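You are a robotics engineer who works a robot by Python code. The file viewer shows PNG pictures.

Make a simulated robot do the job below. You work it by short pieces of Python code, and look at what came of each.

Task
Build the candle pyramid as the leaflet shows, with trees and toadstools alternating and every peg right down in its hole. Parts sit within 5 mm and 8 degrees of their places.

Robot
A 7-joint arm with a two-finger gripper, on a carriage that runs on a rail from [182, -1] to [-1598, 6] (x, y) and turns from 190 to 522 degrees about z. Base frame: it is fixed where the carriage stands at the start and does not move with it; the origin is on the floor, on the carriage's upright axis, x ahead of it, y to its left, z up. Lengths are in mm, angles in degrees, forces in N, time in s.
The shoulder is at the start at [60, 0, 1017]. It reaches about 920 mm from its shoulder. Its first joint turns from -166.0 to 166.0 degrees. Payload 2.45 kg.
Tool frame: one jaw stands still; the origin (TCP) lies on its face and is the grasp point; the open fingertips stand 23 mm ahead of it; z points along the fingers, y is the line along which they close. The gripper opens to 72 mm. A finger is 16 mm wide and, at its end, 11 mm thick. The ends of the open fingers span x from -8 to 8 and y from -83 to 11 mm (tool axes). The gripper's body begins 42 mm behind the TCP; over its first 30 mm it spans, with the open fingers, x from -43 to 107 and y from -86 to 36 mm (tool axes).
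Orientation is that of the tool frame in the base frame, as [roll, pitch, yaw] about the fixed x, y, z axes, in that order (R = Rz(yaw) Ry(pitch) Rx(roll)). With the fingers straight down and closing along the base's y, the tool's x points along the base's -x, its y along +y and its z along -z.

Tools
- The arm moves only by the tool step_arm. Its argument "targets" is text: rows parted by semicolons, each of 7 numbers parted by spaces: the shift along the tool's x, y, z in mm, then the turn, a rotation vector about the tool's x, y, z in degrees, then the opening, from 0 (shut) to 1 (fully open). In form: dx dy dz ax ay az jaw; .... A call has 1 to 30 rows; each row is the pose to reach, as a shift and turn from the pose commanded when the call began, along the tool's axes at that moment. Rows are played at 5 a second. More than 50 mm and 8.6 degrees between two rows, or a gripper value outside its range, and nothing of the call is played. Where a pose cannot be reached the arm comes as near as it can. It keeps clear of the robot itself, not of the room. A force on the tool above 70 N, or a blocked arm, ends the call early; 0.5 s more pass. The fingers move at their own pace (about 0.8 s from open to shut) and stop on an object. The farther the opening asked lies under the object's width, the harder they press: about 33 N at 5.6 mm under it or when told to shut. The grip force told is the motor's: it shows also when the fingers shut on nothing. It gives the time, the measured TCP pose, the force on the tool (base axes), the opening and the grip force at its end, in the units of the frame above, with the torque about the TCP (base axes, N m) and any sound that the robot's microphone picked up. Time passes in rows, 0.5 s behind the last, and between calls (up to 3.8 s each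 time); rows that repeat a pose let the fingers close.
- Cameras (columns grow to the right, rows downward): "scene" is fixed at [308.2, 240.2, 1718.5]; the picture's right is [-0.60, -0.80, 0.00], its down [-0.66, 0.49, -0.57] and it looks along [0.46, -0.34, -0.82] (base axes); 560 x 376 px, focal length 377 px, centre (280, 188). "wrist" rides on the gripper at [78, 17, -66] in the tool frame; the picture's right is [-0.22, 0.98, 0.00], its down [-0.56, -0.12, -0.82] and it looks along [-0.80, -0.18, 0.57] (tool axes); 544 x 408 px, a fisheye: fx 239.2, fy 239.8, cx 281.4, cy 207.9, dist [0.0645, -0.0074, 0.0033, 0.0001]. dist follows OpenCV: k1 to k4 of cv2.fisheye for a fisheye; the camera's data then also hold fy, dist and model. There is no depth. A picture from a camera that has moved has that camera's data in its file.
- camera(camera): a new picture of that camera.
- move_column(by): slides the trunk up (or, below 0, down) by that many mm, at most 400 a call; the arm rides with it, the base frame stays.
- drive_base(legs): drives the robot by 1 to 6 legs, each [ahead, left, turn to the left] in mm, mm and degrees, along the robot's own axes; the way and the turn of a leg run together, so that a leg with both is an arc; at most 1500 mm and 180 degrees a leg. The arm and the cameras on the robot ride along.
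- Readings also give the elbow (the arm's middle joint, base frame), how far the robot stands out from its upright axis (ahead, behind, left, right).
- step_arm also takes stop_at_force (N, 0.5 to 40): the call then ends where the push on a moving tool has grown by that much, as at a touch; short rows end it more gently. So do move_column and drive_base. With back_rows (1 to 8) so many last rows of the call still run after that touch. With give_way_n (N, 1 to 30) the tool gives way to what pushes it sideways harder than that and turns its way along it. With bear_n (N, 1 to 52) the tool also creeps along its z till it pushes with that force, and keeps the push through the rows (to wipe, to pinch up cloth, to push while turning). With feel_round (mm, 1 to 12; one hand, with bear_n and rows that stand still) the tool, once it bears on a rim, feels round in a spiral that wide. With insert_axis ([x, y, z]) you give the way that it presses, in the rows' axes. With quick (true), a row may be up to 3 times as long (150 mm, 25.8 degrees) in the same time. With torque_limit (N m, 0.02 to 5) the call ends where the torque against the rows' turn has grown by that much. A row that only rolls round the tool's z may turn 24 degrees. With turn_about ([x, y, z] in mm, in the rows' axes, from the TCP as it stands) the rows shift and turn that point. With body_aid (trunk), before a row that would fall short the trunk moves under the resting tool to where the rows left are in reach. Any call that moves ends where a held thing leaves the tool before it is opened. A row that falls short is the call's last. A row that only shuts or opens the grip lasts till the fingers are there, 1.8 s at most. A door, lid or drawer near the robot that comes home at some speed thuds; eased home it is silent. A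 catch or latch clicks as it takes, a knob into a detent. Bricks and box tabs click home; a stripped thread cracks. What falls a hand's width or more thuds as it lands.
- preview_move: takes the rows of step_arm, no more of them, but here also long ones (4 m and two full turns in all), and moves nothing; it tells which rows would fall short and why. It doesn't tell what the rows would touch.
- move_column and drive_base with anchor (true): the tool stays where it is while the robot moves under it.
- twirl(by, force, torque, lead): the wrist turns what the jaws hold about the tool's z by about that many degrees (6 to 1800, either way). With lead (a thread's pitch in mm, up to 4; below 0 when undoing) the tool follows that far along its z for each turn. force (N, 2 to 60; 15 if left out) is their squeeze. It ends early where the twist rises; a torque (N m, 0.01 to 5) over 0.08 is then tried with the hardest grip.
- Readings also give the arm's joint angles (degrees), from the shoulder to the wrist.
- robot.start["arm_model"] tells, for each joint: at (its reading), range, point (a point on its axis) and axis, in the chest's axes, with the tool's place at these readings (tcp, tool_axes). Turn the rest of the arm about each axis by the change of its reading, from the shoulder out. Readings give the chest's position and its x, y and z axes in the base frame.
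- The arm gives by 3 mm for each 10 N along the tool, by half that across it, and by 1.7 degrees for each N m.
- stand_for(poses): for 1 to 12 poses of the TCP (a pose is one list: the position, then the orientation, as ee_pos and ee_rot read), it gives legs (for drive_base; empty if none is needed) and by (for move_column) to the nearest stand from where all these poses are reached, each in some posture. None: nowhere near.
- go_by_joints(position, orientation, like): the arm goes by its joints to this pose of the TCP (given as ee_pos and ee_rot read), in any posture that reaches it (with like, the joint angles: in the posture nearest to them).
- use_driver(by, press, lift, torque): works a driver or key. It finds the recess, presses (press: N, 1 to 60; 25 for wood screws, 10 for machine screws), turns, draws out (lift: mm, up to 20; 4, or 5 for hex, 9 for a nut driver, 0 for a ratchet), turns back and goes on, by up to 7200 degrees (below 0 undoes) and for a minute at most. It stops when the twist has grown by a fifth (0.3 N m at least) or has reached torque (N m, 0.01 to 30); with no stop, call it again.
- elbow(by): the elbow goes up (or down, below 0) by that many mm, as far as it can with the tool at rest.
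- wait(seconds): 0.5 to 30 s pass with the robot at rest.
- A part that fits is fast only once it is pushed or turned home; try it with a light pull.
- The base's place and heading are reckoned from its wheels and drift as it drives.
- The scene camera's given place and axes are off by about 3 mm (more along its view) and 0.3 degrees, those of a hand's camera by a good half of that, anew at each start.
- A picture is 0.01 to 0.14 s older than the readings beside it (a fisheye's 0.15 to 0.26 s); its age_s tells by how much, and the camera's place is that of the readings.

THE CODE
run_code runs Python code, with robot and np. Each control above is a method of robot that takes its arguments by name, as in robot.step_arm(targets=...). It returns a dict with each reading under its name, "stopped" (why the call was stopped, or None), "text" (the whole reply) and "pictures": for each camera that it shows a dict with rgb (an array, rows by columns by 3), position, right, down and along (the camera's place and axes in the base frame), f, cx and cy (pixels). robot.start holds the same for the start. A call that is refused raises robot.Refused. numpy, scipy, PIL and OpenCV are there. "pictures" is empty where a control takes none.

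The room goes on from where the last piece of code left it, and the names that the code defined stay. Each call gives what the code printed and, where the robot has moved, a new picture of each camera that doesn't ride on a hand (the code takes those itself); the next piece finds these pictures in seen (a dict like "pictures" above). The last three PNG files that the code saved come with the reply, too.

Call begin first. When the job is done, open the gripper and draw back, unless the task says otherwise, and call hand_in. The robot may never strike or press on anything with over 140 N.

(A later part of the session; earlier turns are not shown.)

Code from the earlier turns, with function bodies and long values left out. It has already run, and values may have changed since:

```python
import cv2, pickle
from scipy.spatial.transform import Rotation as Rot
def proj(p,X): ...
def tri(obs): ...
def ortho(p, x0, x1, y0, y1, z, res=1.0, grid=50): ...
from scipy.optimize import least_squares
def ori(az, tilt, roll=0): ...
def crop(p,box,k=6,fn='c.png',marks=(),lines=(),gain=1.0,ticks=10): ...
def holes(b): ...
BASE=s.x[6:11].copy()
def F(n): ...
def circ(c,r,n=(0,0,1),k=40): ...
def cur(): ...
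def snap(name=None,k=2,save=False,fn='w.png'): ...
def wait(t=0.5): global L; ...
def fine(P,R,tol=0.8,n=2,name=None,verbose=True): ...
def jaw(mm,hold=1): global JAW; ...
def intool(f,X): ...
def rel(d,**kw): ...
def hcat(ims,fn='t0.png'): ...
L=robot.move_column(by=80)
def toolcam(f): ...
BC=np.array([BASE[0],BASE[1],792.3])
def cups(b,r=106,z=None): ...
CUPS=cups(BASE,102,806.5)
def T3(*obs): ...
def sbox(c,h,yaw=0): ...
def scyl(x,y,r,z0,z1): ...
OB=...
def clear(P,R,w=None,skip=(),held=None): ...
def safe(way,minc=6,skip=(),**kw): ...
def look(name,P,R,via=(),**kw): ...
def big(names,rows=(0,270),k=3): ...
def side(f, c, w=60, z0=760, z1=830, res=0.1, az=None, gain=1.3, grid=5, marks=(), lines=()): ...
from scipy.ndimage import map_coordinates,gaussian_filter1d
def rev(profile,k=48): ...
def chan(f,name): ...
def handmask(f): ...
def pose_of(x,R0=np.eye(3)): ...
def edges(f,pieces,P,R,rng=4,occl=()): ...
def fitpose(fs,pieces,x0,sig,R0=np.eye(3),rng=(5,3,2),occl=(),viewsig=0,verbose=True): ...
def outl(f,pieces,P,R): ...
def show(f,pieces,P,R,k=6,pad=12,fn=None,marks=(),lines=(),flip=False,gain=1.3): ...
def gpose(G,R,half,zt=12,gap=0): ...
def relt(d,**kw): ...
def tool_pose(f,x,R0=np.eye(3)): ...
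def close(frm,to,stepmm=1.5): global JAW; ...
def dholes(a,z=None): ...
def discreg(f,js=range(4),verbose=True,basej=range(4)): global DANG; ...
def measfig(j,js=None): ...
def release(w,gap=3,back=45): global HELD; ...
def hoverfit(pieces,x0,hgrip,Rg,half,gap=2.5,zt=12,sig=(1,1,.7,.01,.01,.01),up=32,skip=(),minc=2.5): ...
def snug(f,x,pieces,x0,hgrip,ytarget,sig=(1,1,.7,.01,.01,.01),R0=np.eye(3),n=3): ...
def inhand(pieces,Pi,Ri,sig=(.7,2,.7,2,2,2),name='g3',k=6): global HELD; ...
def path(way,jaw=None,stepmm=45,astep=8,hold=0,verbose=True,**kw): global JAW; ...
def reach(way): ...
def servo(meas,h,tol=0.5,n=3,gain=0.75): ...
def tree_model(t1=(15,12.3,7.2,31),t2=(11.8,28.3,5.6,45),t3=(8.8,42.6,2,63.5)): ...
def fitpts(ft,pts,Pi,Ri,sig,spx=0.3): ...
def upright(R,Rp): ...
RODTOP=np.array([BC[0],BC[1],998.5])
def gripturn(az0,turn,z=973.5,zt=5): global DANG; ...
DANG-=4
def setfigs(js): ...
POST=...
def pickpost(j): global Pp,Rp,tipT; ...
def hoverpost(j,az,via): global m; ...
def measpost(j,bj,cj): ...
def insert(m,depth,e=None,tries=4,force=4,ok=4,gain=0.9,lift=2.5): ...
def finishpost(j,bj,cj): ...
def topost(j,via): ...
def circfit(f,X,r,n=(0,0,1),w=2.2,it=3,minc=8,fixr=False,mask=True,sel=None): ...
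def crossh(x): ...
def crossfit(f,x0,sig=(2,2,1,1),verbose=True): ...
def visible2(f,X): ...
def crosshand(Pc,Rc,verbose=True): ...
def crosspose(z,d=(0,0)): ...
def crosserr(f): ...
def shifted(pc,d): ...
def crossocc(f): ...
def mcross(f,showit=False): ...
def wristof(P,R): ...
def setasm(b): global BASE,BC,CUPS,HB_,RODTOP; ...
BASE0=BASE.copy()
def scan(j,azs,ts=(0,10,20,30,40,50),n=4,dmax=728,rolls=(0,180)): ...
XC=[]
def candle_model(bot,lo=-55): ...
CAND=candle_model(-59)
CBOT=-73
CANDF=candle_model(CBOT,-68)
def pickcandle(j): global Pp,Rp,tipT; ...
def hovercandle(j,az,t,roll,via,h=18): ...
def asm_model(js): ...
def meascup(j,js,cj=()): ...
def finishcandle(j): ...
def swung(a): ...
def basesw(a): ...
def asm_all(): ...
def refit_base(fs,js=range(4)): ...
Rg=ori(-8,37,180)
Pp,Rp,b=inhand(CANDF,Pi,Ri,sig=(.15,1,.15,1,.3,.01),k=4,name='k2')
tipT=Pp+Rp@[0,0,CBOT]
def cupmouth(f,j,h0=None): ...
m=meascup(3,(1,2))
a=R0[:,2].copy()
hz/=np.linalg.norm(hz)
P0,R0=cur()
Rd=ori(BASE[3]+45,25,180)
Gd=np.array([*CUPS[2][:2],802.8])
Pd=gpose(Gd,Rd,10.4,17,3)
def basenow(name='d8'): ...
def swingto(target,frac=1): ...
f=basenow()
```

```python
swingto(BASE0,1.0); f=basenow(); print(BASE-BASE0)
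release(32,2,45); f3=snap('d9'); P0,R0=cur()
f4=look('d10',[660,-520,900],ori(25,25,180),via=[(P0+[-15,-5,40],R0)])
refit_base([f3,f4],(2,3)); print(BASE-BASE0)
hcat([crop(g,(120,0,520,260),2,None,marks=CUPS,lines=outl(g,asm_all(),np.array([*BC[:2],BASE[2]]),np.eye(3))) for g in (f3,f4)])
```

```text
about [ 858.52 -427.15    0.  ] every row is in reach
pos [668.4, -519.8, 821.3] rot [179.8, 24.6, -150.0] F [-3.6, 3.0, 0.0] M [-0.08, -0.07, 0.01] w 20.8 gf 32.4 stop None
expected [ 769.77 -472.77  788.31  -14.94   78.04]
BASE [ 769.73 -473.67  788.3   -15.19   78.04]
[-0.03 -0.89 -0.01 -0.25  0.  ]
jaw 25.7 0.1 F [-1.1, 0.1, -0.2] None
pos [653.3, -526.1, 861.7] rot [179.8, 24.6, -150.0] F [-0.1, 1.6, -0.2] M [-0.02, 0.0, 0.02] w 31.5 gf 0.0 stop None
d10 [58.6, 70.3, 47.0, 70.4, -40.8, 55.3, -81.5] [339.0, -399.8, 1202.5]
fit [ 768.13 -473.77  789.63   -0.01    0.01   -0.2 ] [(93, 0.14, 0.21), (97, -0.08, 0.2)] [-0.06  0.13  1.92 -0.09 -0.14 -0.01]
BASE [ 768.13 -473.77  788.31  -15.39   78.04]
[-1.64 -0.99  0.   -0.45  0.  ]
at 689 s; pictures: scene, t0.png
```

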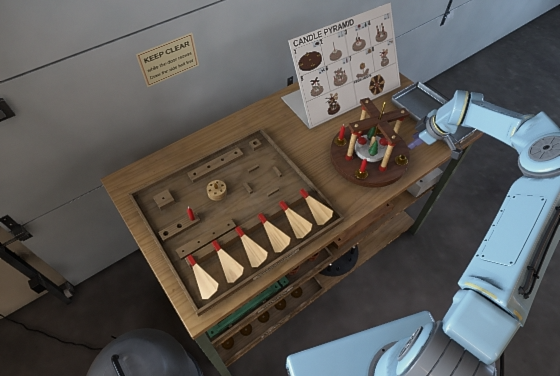

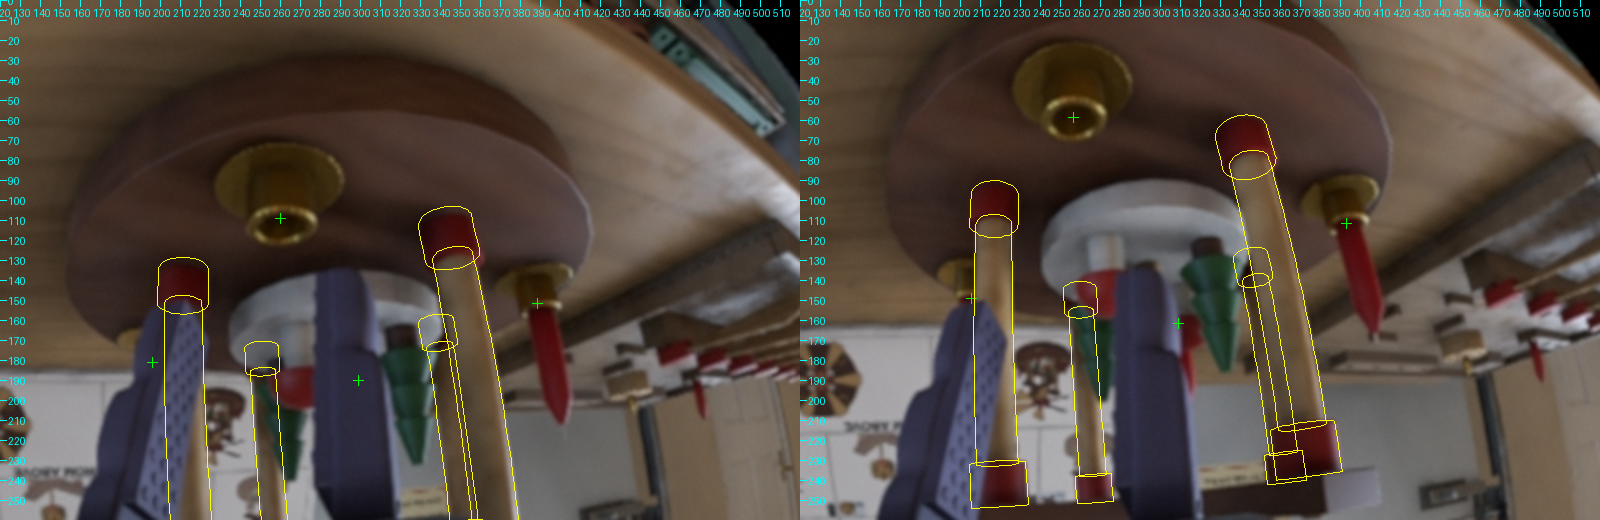

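```python
def pickcandle(j,sg=(.35,.35,.9,.3,.3,.01)):
    global Pp,Rp,tipT
    x0=XC[j].copy(); x0[2]=840.3; x0[3:]=0; sk=['candle%d'%j]
    S=np.array(sg); S[0 if abs(Rg[0,1])>.7 else 1]=1.2
    x=fitpose([snap()],CAND,x0,S); Pg=gpose(x[:3]-[0,0,23],Rg,6.9,15,3.5)
    safe([(Pg,Rg)],minc=4,skip=sk,stop_at_force=3); wait(); f=snap('k1'); x=fitpose([f],CAND,x0,S)
    f,x=snug(f,x,CAND,x0,-23,-7.1,sig=S); Pi,Ri=tool_pose(f,x); a=show(f,CAND,*pose_of(x),k=4,pad=20); Pi[1]=-6.2
    close(20,9); r=rel([0,0,10],stop_at_force=10); r=rel([0,0,25],stop_at_force=10)
    for s_ in sk: OB.pop(s_)
    Pp,Rp,b=inhand(CANDF,Pi,Ri,sig=(.2,1,.2,1,.3,.01),k=4,name='k2'); tipT=Pp+Rp@[0,0,CBOT]; print(Pi,tipT); hcat([a,b])
j=0; Rg=ori(88,35,180); Pg=gpose(XC[j][:3]-[0,0,23],Rg,6.9,15,3); jaw(30)
print(clear(Pg,Rg,30,skip=['candle0'])[:4])
P0,R0=cur()
safe([([600,-500,1000],R0),([600,-300,1050],ori(20,25,180)),([780,-80,1020],ori(60,30,180)),(Pg-Rg[:,2]*45+[0,0,40],Rg),(Pg-Rg[:,2]*45,Rg)]); wait(); print(L['joint angles'],L['elbow'])
pickcandle(0)
```

```text
jaw 30.0 0.1 F [-0.6, 0.1, -0.5] None
[(24.5, 'ffix', 'candlerack'), (24.8, 'cam', 'hub'), (24.9, 'fmov', 'candlerack'), (36.1, 'cam', 'figrack')]
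pos [884.3, 80.3, 868.1] rot [179.8, 35.1, -91.9] F [-0.6, 0.2, 0.3] M [0.03, -0.03, -0.03] w 30.0 gf 0.0 stop None
[5.4, 80.0, 57.5, 67.3, -43.8, 57.8, -90.7] [612.5, -164.2, 1140.2]
fit [894.04 115.06 839.2    0.12  -0.01   0.  ] [(102, 0.31, 0.31)] 
pos [883.3, 106.6, 829.2] rot [180.0, 35.0, -92.0] F [-0.7, 0.5, -0.4] M [0.02, -0.03, -0.01] w 30.0 gf 0.0 stop None
fit [893.84 115.32 840.05   0.17  -0.26  -0.  ] [(116, 0.28, 0.3)] 
grip point in tool [ -0.13 -10.52  14.94]
fit [893.95 115.12 840.51   0.14  -0.11   0.  ] [(99, 0.17, 0.19)] 
grip point in tool [-0.53 -6.92 15.11]
closed 12.9 21.3 F [-0.6, -0.5, 0.1] None
pos [886.6, 105.3, 839.8] rot [180.0, 35.1, -92.0] F [-0.3, 0.3, 0.3] M [0.02, 0.0, -0.01] w 12.9 gf 21.2 stop None
pos [887.1, 105.7, 862.3] rot [179.9, 35.1, -92.0] F [-0.5, 0.1, 0.0] M [0.01, -0.02, -0.03] w 12.9 gf 20.7 stop None
fit [-13.77  -6.22  -3.64   0.13  -0.2   -0.  ] [(92, 0.24, 0.26)] 
[-13.71  -6.2   -3.73] [27.87 -6.56 56.32]
at 704 s; pictures: scene, t0.png
```

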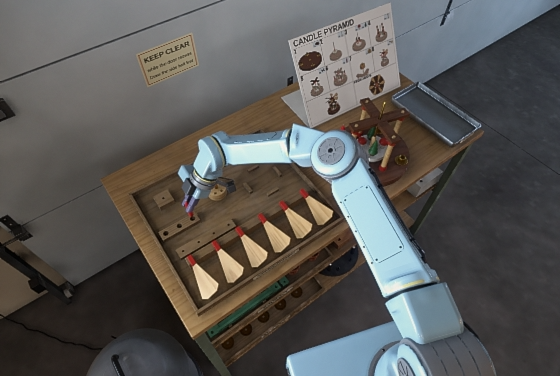

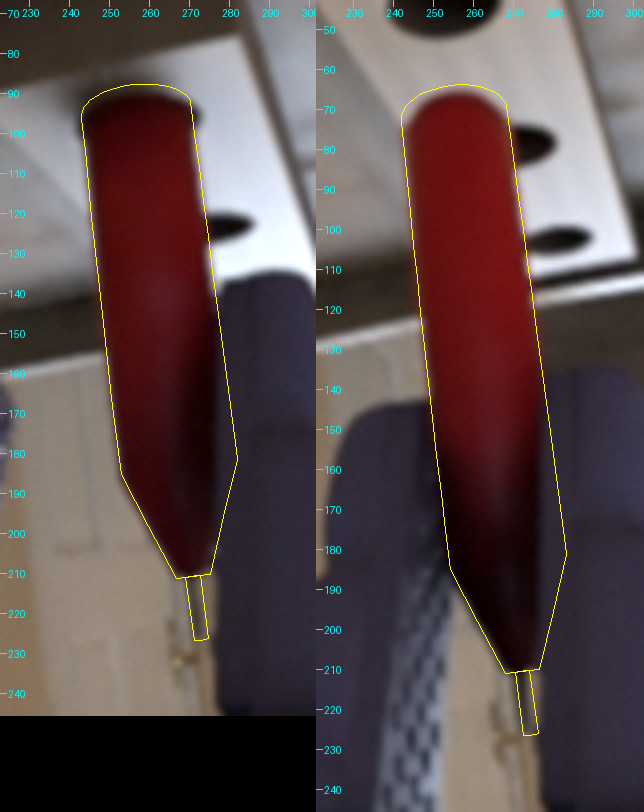

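```python
P0,R0=cur()
safe([(P0+[-10,-20,90],R0),([720,-100,1020],ori(45,35,180)),([590,-330,1040],ori(20,35,180))])
hovercandle(2,25,35,180,[([590,-520,980],None),([650,-535,910],None)])
def m(f):
    x=fitpose([f],asm_model((2,3)),[BC[0],BC[1],BASE[2],0,0,0],(1,1,.6,.12,.12,.3),rng=(3.5,2.5),verbose=False); Pb,Rb=pose_of(x)
    cp=Pb+Rb@(CUPS[2]-[BC[0],BC[1],BASE[2]]); o=cupmouth(f,2); print('   cup by picture',o[1]-CUPS[2],round(o[2],2),round(o[3],2),'by posts',cp-CUPS[2])
    return f['TP']+f['TR']@tipT-o[1]
e=servo(m,8,0.7,n=2); f=F('last')
crop(f,(210,20,300,110),7,'t1.png',lines=[circ(CUPS[2],7.6),circ(f['TP']+f['TR']@tipT,6.95)])
```

```text
pos [587.2, -327.5, 1041.8] rot [-180.0, 35.2, -160.0] F [0.3, -0.2, 0.1] M [0.03, -0.01, 0.01] w 12.9 gf 21.1 stop None
at depth [(26.6, 'body', 'X1'), (29.8, 'body', 'X2'), (32.5, 'body', 'P2')] 0.021757728974026523
pos [650.2, -538.0, 911.6] rot [179.8, 34.7, -155.3] F [0.7, 0.1, 0.0] M [-0.02, -0.05, 0.0] w 12.9 gf 21.4 stop None
[65.0, 74.8, 56.5, 68.6, -40.7, 57.7, -86.9] [297.5, -410.8, 1174.1]
pos [667.4, -521.3, 886.7] rot [179.8, 34.7, -155.3] F [-0.3, 0.2, -0.4] M [-0.02, 0.0, -0.01] w 12.9 gf 20.9 stop None
[63.1, 76.6, 55.5, 69.6, -40.5, 53.5, -84.3] [313.8, -411.3, 1160.0]
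   cup by picture [-0.32 -0.03  0.  ] 7.4 0.29 by posts [ 0.04 -0.54  0.5 ]
  e [ 0.4   0.91 17.34] F [0.6, 0.6, 0.8]
   cup by picture [-0.6   0.65  0.  ] 7.24 0.3 by posts [-0.17  0.14  0.62]
  e [ 0.57 -0.42  8.14] F [-0.8, -0.3, 0.5]
   cup by picture [-0.82  0.55  0.  ] 7.22 0.28 by posts [-0.25  0.08  0.51]
  e [ 0.8  -0.32  8.14] F [0.0, 0.2, 0.0]
at 714 s; pictures: scene, t0.png, t1.png
```

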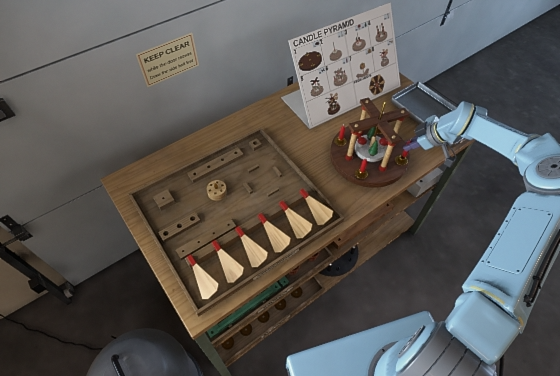

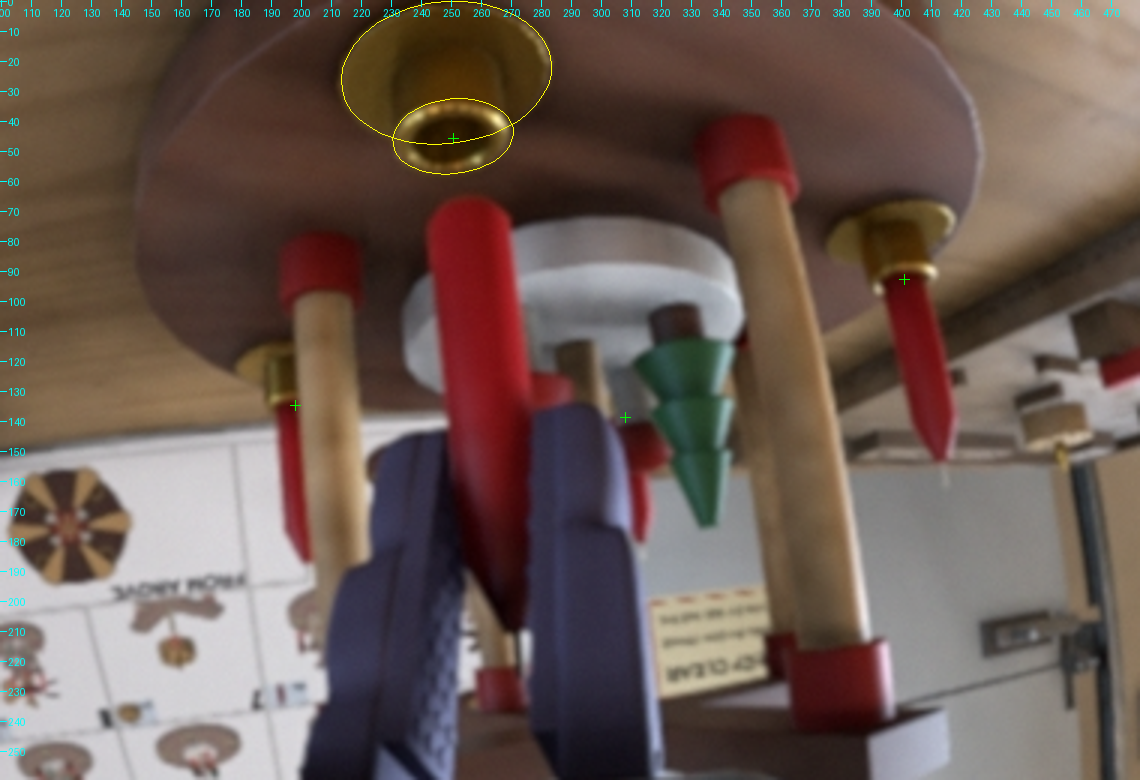

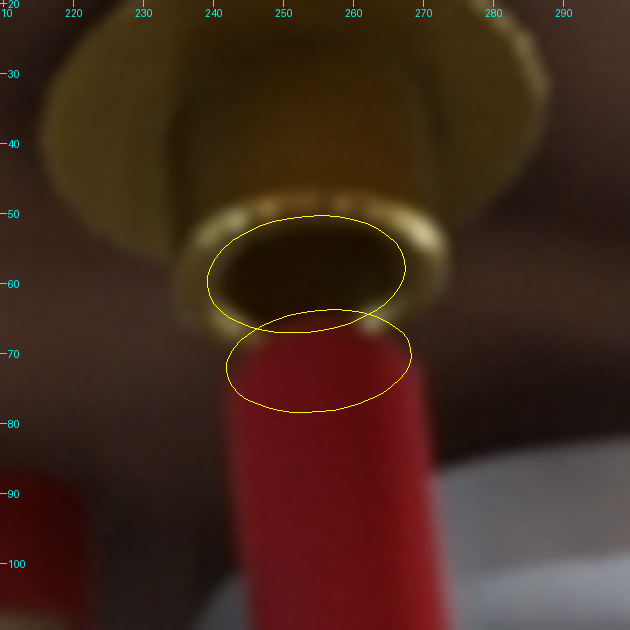

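```python
m=meascup(2,(2,3))
rel([-0.3,0.1,-4],stop_at_force=3); wait(); e=m(snap('last')); print(e)
e=insert(m,17,e,force=4,tries=2); f=F('last')
crop(f,(200,30,310,150),5,'t0.png')
```

```text
pos [667.7, -522.0, 872.6] rot [179.7, 34.7, -155.3] F [0.3, 0.0, 0.9] M [0.0, -0.01, 0.02] w 12.9 gf 21.3 stop None
fit [ 767.64 -473.88  788.75   -0.      0.02   -0.02] [(113, -0.08, 0.17)] 
[-0.13  0.62  3.05]
fit [ 767.8  -474.97  788.51   -0.01    0.      0.  ] [(113, 0.0, 0.15)] 
 try 0 [-0.81  1.49 -0.71] [0.4, 0.1, 0.1] stopped
fit [ 768.81 -474.    789.28    0.02    0.06   -0.05] [(112, 0.01, 0.22)] 
 try 1 [ 0.83 -0.03 -0.91] [2.7, -0.1, 1.1] stopped
at 720 s; pictures: scene, t0.png
```

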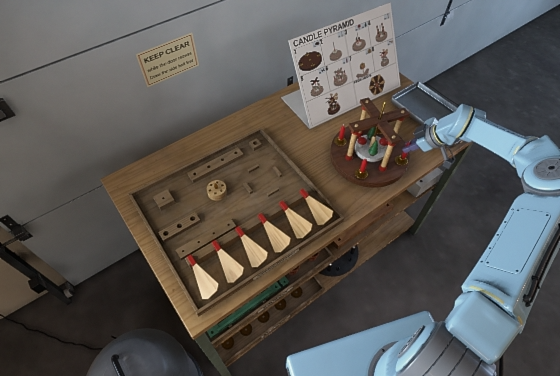

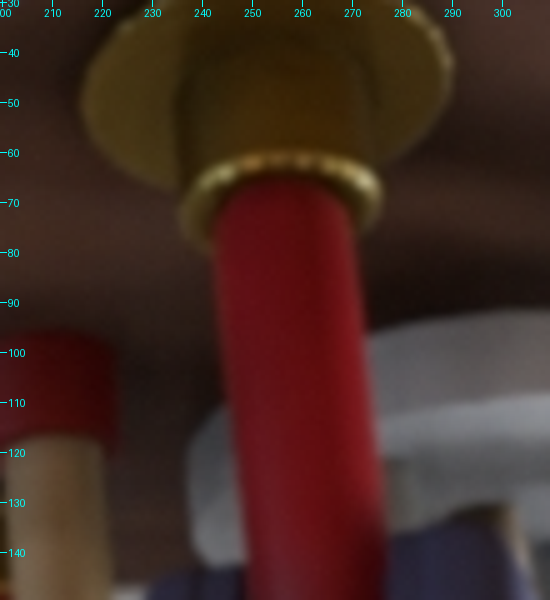

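```python
rel([1.2,0.5,0.8]); r=rel([0,0,-21],stop_at_force=5,stepmm=1.5); wait(); f=snap('last'); print(m(f),L['wrist_force'])
crop(f,(200,30,310,150),5,'t0.png')
```

```text
pos [669.2, -522.8, 868.0] rot [179.5, 34.7, -155.4] F [0.5, -0.5, -0.6] M [0.02, 0.0, 0.04] w 12.9 gf 20.8 stop None
pos [670.3, -522.9, 864.9] rot [179.5, 34.8, -155.4] F [0.8, -0.9, -0.9] M [-0.02, -0.04, -0.01] w 12.9 gf 21.2 stop stopped in row 5: the force on the tool changed by as much as was asked; the commanded pose now lies on the row's line, as far along as the tool got
fit [ 767.79 -474.03  788.24    0.     -0.     -0.01] [(115, -0.03, 0.17)] 
[ 2.4   0.63 -4.04] [2.0, 0.0, -0.7]
at 722 s; pictures: scene, t0.png
```

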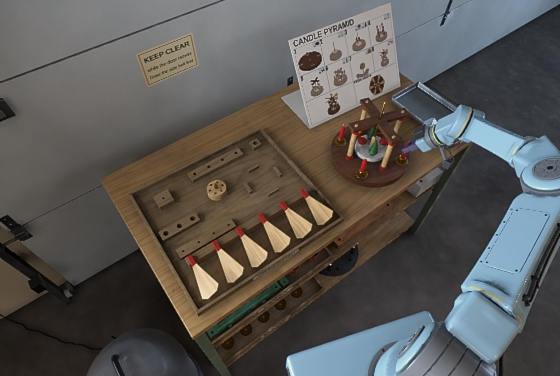

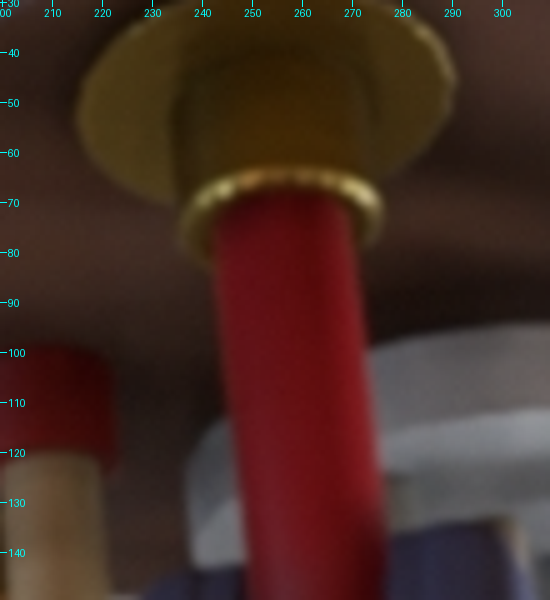

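```python
rel([0,0,14],stop_at_force=8); wait(); f=snap('k5'); print(L['wrist_force'])
ft=toolcam(f); g=toolcam(F('k2'))
hcat([crop(q_,(225,45,295,240),5,None,lines=outl(ft,CANDF,Pp,Rp),gain=1.4) for q_ in (g,ft)])
```

```text
pos [669.1, -522.6, 878.9] rot [179.6, 34.7, -155.5] F [-0.6, -1.0, -0.4] M [-0.02, 0.01, -0.01] w 12.9 gf 21.1 stop None
[-0.3, -0.5, -0.2]
at 724 s; pictures: scene, t0.png
```

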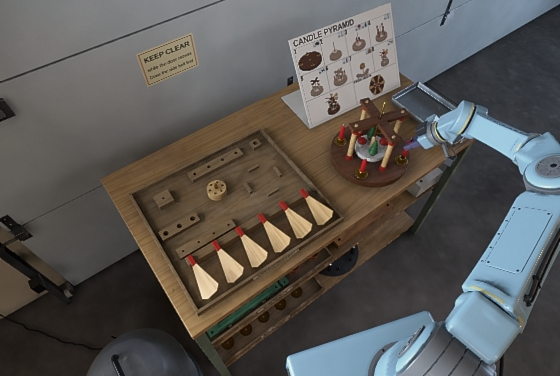

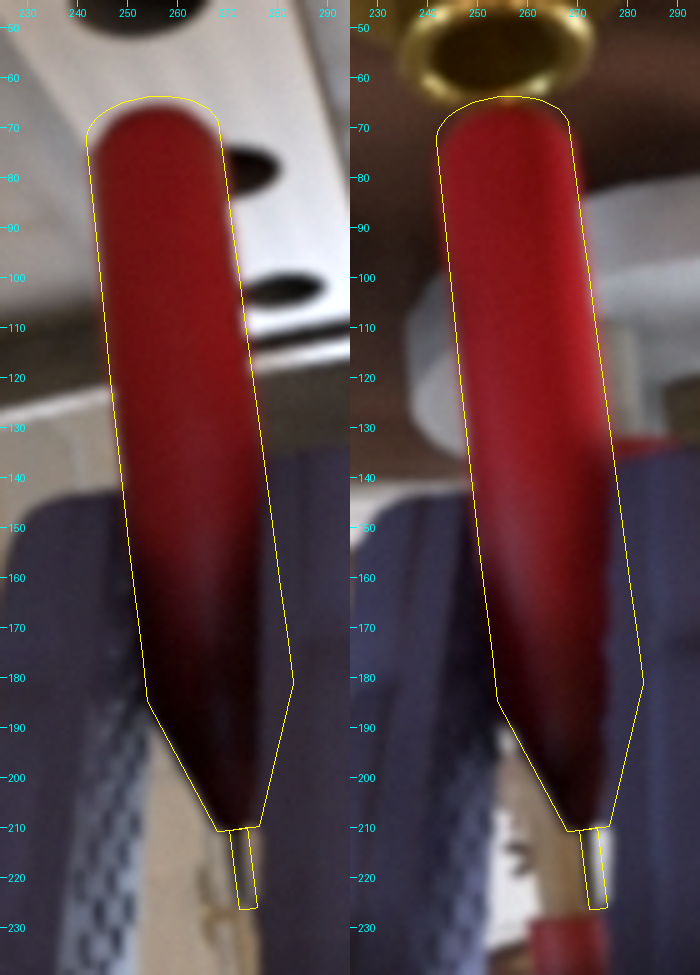

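```python
m0=meascup(2,(2,3)); m=lambda f: m0(f)-[3.0,1.0,0]
e=servo(m,2.5,0.5,n=2)
r=rel([0,0,-(e[2]+21)],stop_at_force=5,stepmm=1.5); wait(); f=snap('last'); print(m(f),L['wrist_force'])
crop(f,(200,30,310,150),5,'t0.png')
```

```text
fit [ 768.42 -473.76  789.2    -0.02    0.03   -0.01] [(110, 0.05, 0.17)] 
  e [-2.51 -0.97  9.87] F [-0.3, 0.8, -0.2]
fit [ 767.99 -474.28  788.58   -0.01    0.01    0.  ] [(112, 0.02, 0.16)] 
  e [-1.01  0.11  3.64] F [1.0, -0.6, 0.3]
fit [ 767.33 -474.88  788.55    0.01    0.01   -0.02] [(116, -0.01, 0.18)] 
  e [ 0.37 -0.31  1.61] F [-0.1, 0.0, -0.5]
pos [672.0, -523.9, 852.7] rot [179.6, 34.7, -155.5] F [0.6, -0.4, 1.2] M [-0.01, 0.0, 0.0] w 12.9 gf 21.6 stop stopped in row 16: the force on the tool changed by as much as was asked; the commanded pose now lies on the row's line, as far along as the tool got
fit [ 768.34 -475.03  788.91   -0.      0.03   -0.01] [(116, 0.02, 0.2)] 
[  0.45  -0.33 -16.55] [-0.3, 0.3, 0.8]
at 731 s; pictures: scene, t0.png
```

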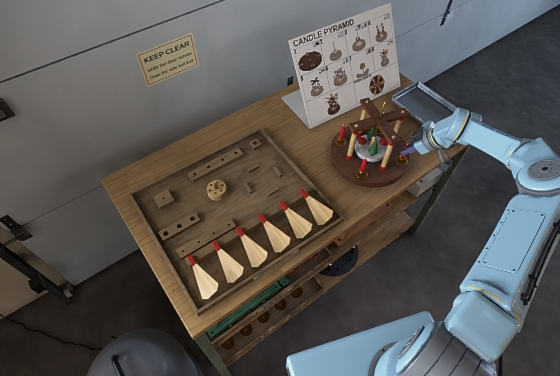

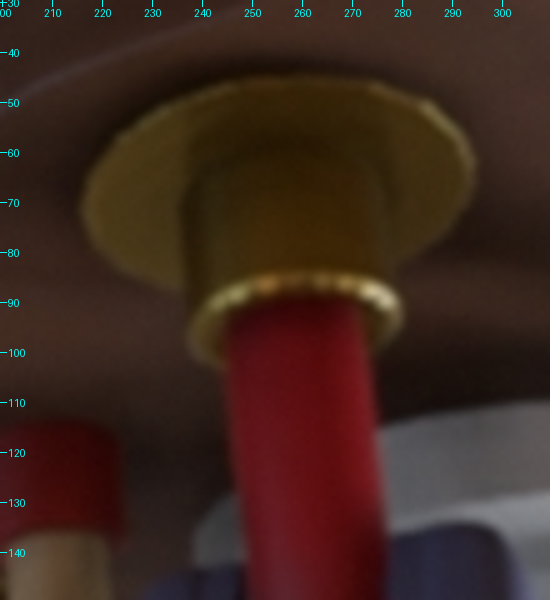

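```python
rel([0,0,-4],stop_at_force=7,stepmm=1); wait(); print(m(snap()),L['wrist_force'])
release(24,3,42); OB['C2']=scyl(*CUPS[2][:2],7,790,873); jaw(72); P0,R0=cur()
f=look('u0',[740,-450,1060],ori(-38,0,180),via=[(P0+[-30,-10,60],R0),([610,-480,1060],ori(0,15,180))])
a=crop(f,(150,0,410,170),4,None,marks=[RODTOP,*dholes(DANG,835),*crossh([*BC[:2],936.3,BASE[3]])])
f1=look('u1',[925,15,870],ori(0,10,180),via=[([720,-300,1060],ori(-20,10,180)),([850,-50,950],ori(0,10,180))])
f2=look('u2',[915,-20,850],ori(45,25,180))
f3=look('u3',[915,25,860],ori(-50,20,180))
a.save('t0.png'); hcat([ortho(g,900,980,-35,45,798,.17,10) for g in (f1,f2,f3)],'t1.png')
```

```text
pos [671.8, -523.9, 852.5] rot [179.6, 34.9, -155.4] F [0.0, 1.5, 7.2] M [0.04, -0.06, 0.0] w 12.9 gf 21.0 stop None
fit [ 767.81 -474.56  788.64   -0.      0.01   -0.03] [(116, 0.05, 0.25)] 
[  0.43  -0.49 -16.62] [0.5, 0.8, 5.6]
jaw 18.0 0.1 F [0.0, 0.8, 0.3] None
pos [650.0, -526.9, 881.0] rot [179.5, 34.7, -155.3] F [-0.5, 1.1, 0.1] M [-0.01, -0.01, -0.01] w 23.9 gf 0.2 stop None
jaw 72.1 0.1 F [0.4, -0.1, -0.1] None
u0 [30.3, 53.8, 23.2, 55.4, -45.1, 87.8, -17.8] [470.7, -280.0, 1296.3]
u1 [-9.8, 68.5, 28.6, 63.5, -51.8, 54.1, 10.5] [618.6, -69.2, 1210.3]
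u2 [8.1, 74.2, 47.1, 72.4, -54.6, 39.1, -36.0] [597.3, -181.9, 1172.1]
u3 [-27.5, 65.5, 1.2, 67.2, -40.5, 46.6, 66.7] [613.5, 32.2, 1223.2]
at 749 s; pictures: scene, t0.png, t1.png
```

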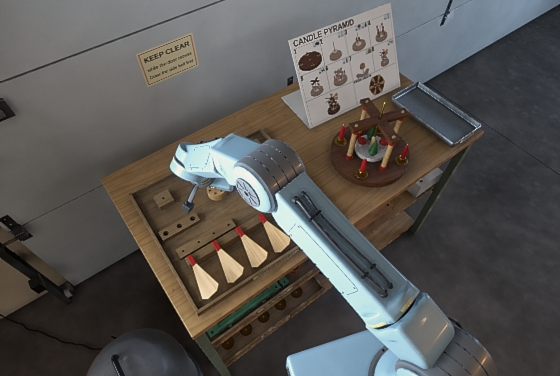

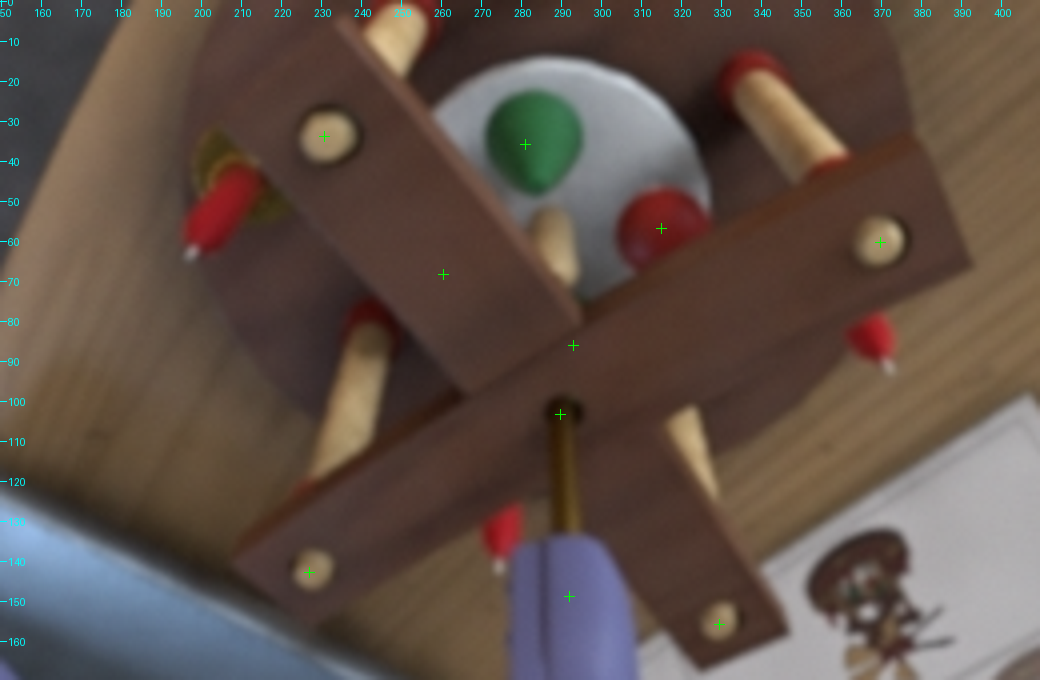

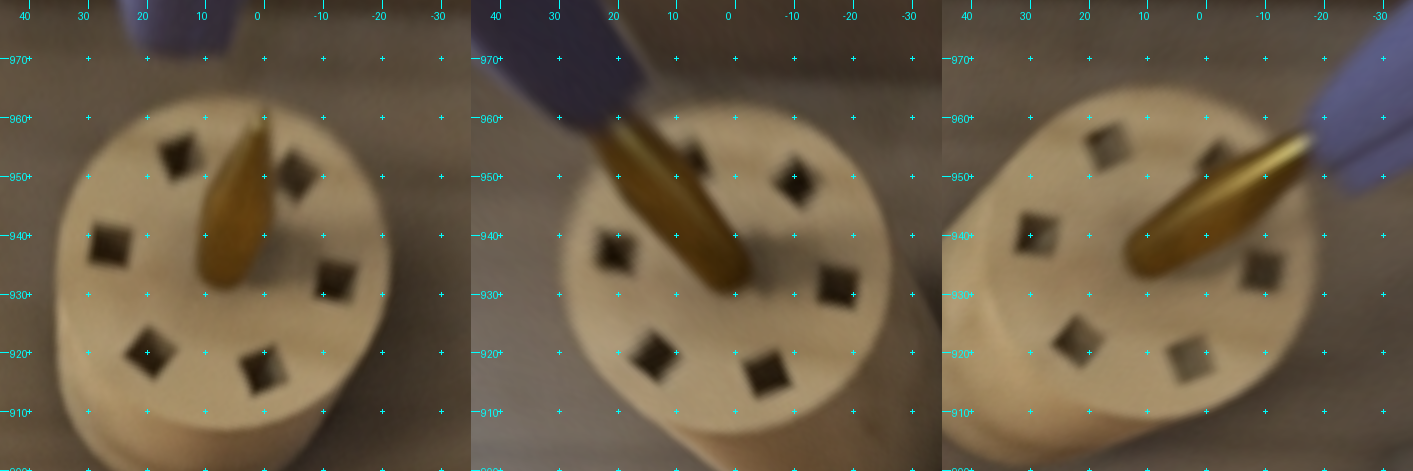

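```python
def sqfit(f,X,ang,half=3.5,R=np.eye(3),w=1.8,it=3,minc=12):
    X=np.array(X,float); I=f['rgb'].astype(np.float32)
    if f.get('hm') is None: f['hm']=handmask(f)
    s=np.linspace(-w,w,19); N=[];T_=[]
    for k in range(4):
        a=np.radians(ang+90*k); n=R@[np.cos(a),np.sin(a),0]; t=R@[-np.sin(a),np.cos(a),0]
        for u in np.linspace(-1.8,1.8,5): N.append(n);T_.append(t*u)
    N=np.array(N);T_=np.array(T_); h=half
    for _ in range(it):
        uv=proj(f,X+T_[:,None]+N[:,None]*(h+s)[None,:,None]).astype(np.float32)
        C=cv2.remap(I,uv[...,0],uv[...,1],cv2.INTER_LINEAR).mean(2); hm=cv2.remap(f['hm'],uv[...,0],uv[...,1],cv2.INTER_NEAREST,borderValue=1).max(1)
        ci=C[:,:3].mean(1);co=C[:,-3:].mean(1);d=co-ci
        fr=np.clip((co[:,None]-C)/(d[:,None]+1e-6),0,1); rr=-w+np.trapezoid(fr,s,axis=1); wt=np.clip(d/35,0,1)*(d>minc)*(hm==0)
        if (wt>0).sum()<14: return None
        A=np.c_[N@R[:,0],N@R[:,1],np.ones(20)]; w2=wt.copy()
        for k in range(4):
            sol=np.linalg.lstsq(np.vstack([A*w2[:,None],[0,0,.3]]),np.r_[rr*w2,0],rcond=None)[0]; res=rr-A@sol; w2=wt/np.sqrt(1+(res/.2)**2)
        X=X+sol[0]*R[:,0]+sol[1]*R[:,1]; h+=sol[2]
    return proj(f,X),X,h,float(np.median(abs(res[wt>0])))
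def hubh(x,r=20): return np.array([[x[0]+r*np.cos(np.radians(x[3]+60*j)),x[1]+r*np.sin(np.radians(x[3]+60*j)),x[2]] for j in range(6)])
print(tri([(f1,*proj(f1,[919.8,19.5,798])),(f2,*proj(f2,[919.3,13.5,798])),(f3,*proj(f3,[922,21.8,798]))]))
xh=np.array([940,6.3,794,21.]); fs={n:F(n) for n in ['u1','u2','u3','f0','t5','t3']}; nm=list(fs)
for it in range(2):
    CO=[]
    for n,g in fs.items():
        for j,h in enumerate(hubh(xh)):
            tipuv=proj(g,np.linspace(xh[:3],xh[:3]+[0,0,25],12))
            if not visible2(g,h) or np.linalg.norm(tipuv-proj(g,h),axis=1).min()<14: continue
            o=sqfit(g,h,xh[3]+60*j,w=2.4 if it==0 else 1.8)
            if o and o[3]<.25: CO.append((n,j,o[0],o[2]))
    s=least_squares(lambda x:np.r_[np.ravel([(proj(fs[n],hubh(x,x[4])[j]+x[5+3*nm.index(n):8+3*nm.index(n)])-u)/.25 for n,j,u,_ in CO]),x[5:]/.6],np.r_[xh,20,np.zeros(18)],loss='soft_l1'); xh=s.x[:4]
print(s.x,s.cost,len(CO),np.median([c_[3] for c_ in CO]))
hcat([side(g,xh,80,755,825,res=.13) for g in (F('f0'),f2)])
```

```text
(array([923.62,  18.55, 793.6 ]), [0.85, 0.19, 0.72])
[939.39   6.11 793.5   21.1   20.12  -0.47   0.13  -0.18  -0.01  -0.27
   0.14   0.26  -0.23   0.59   0.29   0.03  -0.     0.05  -0.13  -0.1
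  -0.17   0.61  -0.32] 5.146471168874333 29 3.352399217924826
at 749 s; pictures: t0.png
```

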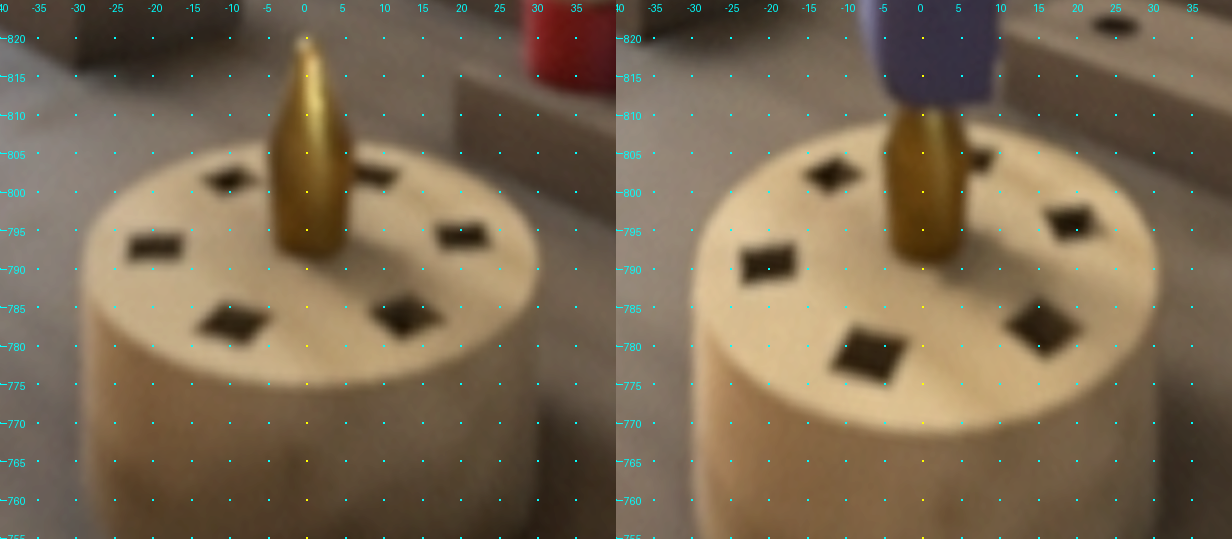

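```python
def hubfit(f,x0,sig=(2,2,1,3),R=np.eye(3),skip=(),verbose=True,occ=None):
    x=np.array(x0,float); x0=x.copy()
    for it in range(2):
        ob=[]; tipuv=proj(f,np.linspace(x[:3],x[:3]+[0,0,25],12)); sc=240/np.linalg.norm(f['position']-x[:3])
        for j,h in enumerate(hubh(x)):
            if j in skip or not visible2(f,h) or np.linalg.norm(tipuv-proj(f,h),axis=1).min()<8.5*sc: continue
            if occ is not None and occ(proj(f,h),5*sc): continue
            o=sqfit(f,h,x[3]+60*j,3.35,w=2.6 if it==0 else 1.8)
            if o and o[3]<.25 and 2.8<o[2]<3.9: ob.append((j,o[0]))
        if not ob: print('hub: no holes seen'); return x
        s=least_squares(lambda x:np.r_[np.ravel([(proj(f,hubh(x)[j])-u)/.25 for j,u in ob]),(x-x0)/np.array(sig)],x); x=s.x
    if verbose: print('hub',x,[j for j,_ in ob],np.abs(s.fun[:-4]).max().round(1))
    return x
Rg=ori(20,15,180); G=xh[:3]-[0,0,10]; Pg=gpose(G,Rg,29.2,12,5)
print(clear(Pg,Rg,72,skip=['hub','hubtip'])[:4])
safe([(Pg+[0,0,70],Rg),(Pg+[0,0,45],Rg)]); f=fine(Pg+[0,0,45],Rg,n=1); x=hubfit(f,xh)
Pg=gpose(x[:3]-[0,0,10],Rg,29.2,12,5); safe([(Pg,Rg)],minc=3,skip=['hub','hubtip'],stop_at_force=3); wait(); f=snap('u4'); x=hubfit(f,xh); t=intool(f,x[:3]-[0,0,10]); print(t)
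relt([t[0]*0,t[1]+29.8,0]); wait(); f=snap('u4'); x=hubfit(f,xh); print(intool(f,x[:3]-[0,0,10]))
close(66,50); rel([0,0,30],stop_at_force=8); del OB['hub'],OB['hubtip']
Pi,Ri=intool(f,x[:3]),f['TR'].T@Rot.from_euler('z',x[3],degrees=True).as_matrix()
wait(); f=snap('u5'); ft=toolcam(f); HH=hubh([0,0,0,0])
def hubhand(ft,Pi,Ri):
    P,R=Pi,Ri
    for it in range(3):
        ob=[]; tipuv=proj(ft,P+np.linspace([0,0,0],[0,0,25],12)@R.T)
        for j in range(6):
            h=P+R@HH[j]
            if not visible2(ft,h) or np.linalg.norm(tipuv-proj(ft,h),axis=1).min()<19: continue
            o=sqfit(ft,h,60*j,3.35,R=R,w=2.6 if it==0 else 1.8)
            if o and o[3]<.25: ob.append((j,o[0]))
        s=least_squares(lambda x:np.r_[np.ravel([(proj(ft,x[:3]+pose_of(x,Ri)[1]@HH[j])-u)/.25 for j,u in ob]),(x[:3]-Pi)/[.7,1.5,.7],x[3:]/1.0],np.r_[P,0,0,0]); P,R=pose_of(s.x,Ri)
    print('in hand',s.x,Pi,[j for j,_ in ob],np.abs(s.fun[:-6]).max().round(1)); return P,R
Pp,Rp=hubhand(ft,Pi,Ri); HELD=Pp+rev([(29.3,0),(29.3,-28),(15,-28),(2,26)],24)@Rp.T
crop(ft,(130,80,330,260),4,'t0.png',marks=Pp+HH@Rp.T,lines=[circ(Pp,29.2,Rp[:,2]),circ(Pp-28*Rp[:,2],29.2,Rp[:,2])])
```

```text
[(5.8, 'ffix', 'floor'), (5.8, 'fmov', 'floor'), (15.8, 'ffix', 'table'), (15.8, 'fmov', 'table')]
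pos [923.7, 35.5, 839.1] rot [-180.0, 14.9, -160.0] F [0.3, -0.6, 0.6] M [0.03, 0.0, 0.04] w 72.1 gf 0.0 stop None
fine 1 [-0.01  0.49 -0.87] [ 0.03 -0.09  0.12] F [0.5, -0.1, 0.4]
hub [938.3    4.9  794.93  21.02] [0, 1, 2, 3, 4, 5] 1.9
pos [922.0, 36.0, 796.5] rot [180.0, 14.9, -160.1] F [0.3, -0.8, 0.0] M [0.0, -0.01, -0.01] w 72.1 gf 0.1 stop None
hub [937.69   5.43 794.71  21.37] [0, 1, 2, 3, 5] 2.3
[ -0.79 -34.37  12.51]
pos [923.2, 33.5, 795.4] rot [179.9, 14.9, -160.1] F [-0.4, 0.2, 0.8] M [-0.01, 0.0, 0.0] w 72.1 gf 0.1 stop None
hub [938.61   6.22 793.88  21.08] [1, 2, 3, 4, 5] 0.7
[ -0.91 -30.    12.55]
closed 56.8 31.9 F [-0.6, 0.7, -0.9] None
pos [925.8, 33.6, 824.7] rot [179.8, 14.9, -159.6] F [0.0, 0.0, 0.2] M [0.04, -0.01, -0.02] w 56.8 gf 32.3 stop None
in hand [ -3.42 -28.49   3.11   0.17   0.1    0.51] [ -3.47 -29.99   2.89] [1, 2, 3, 5] 0.3
at 762 s; pictures: scene, t0.png
```

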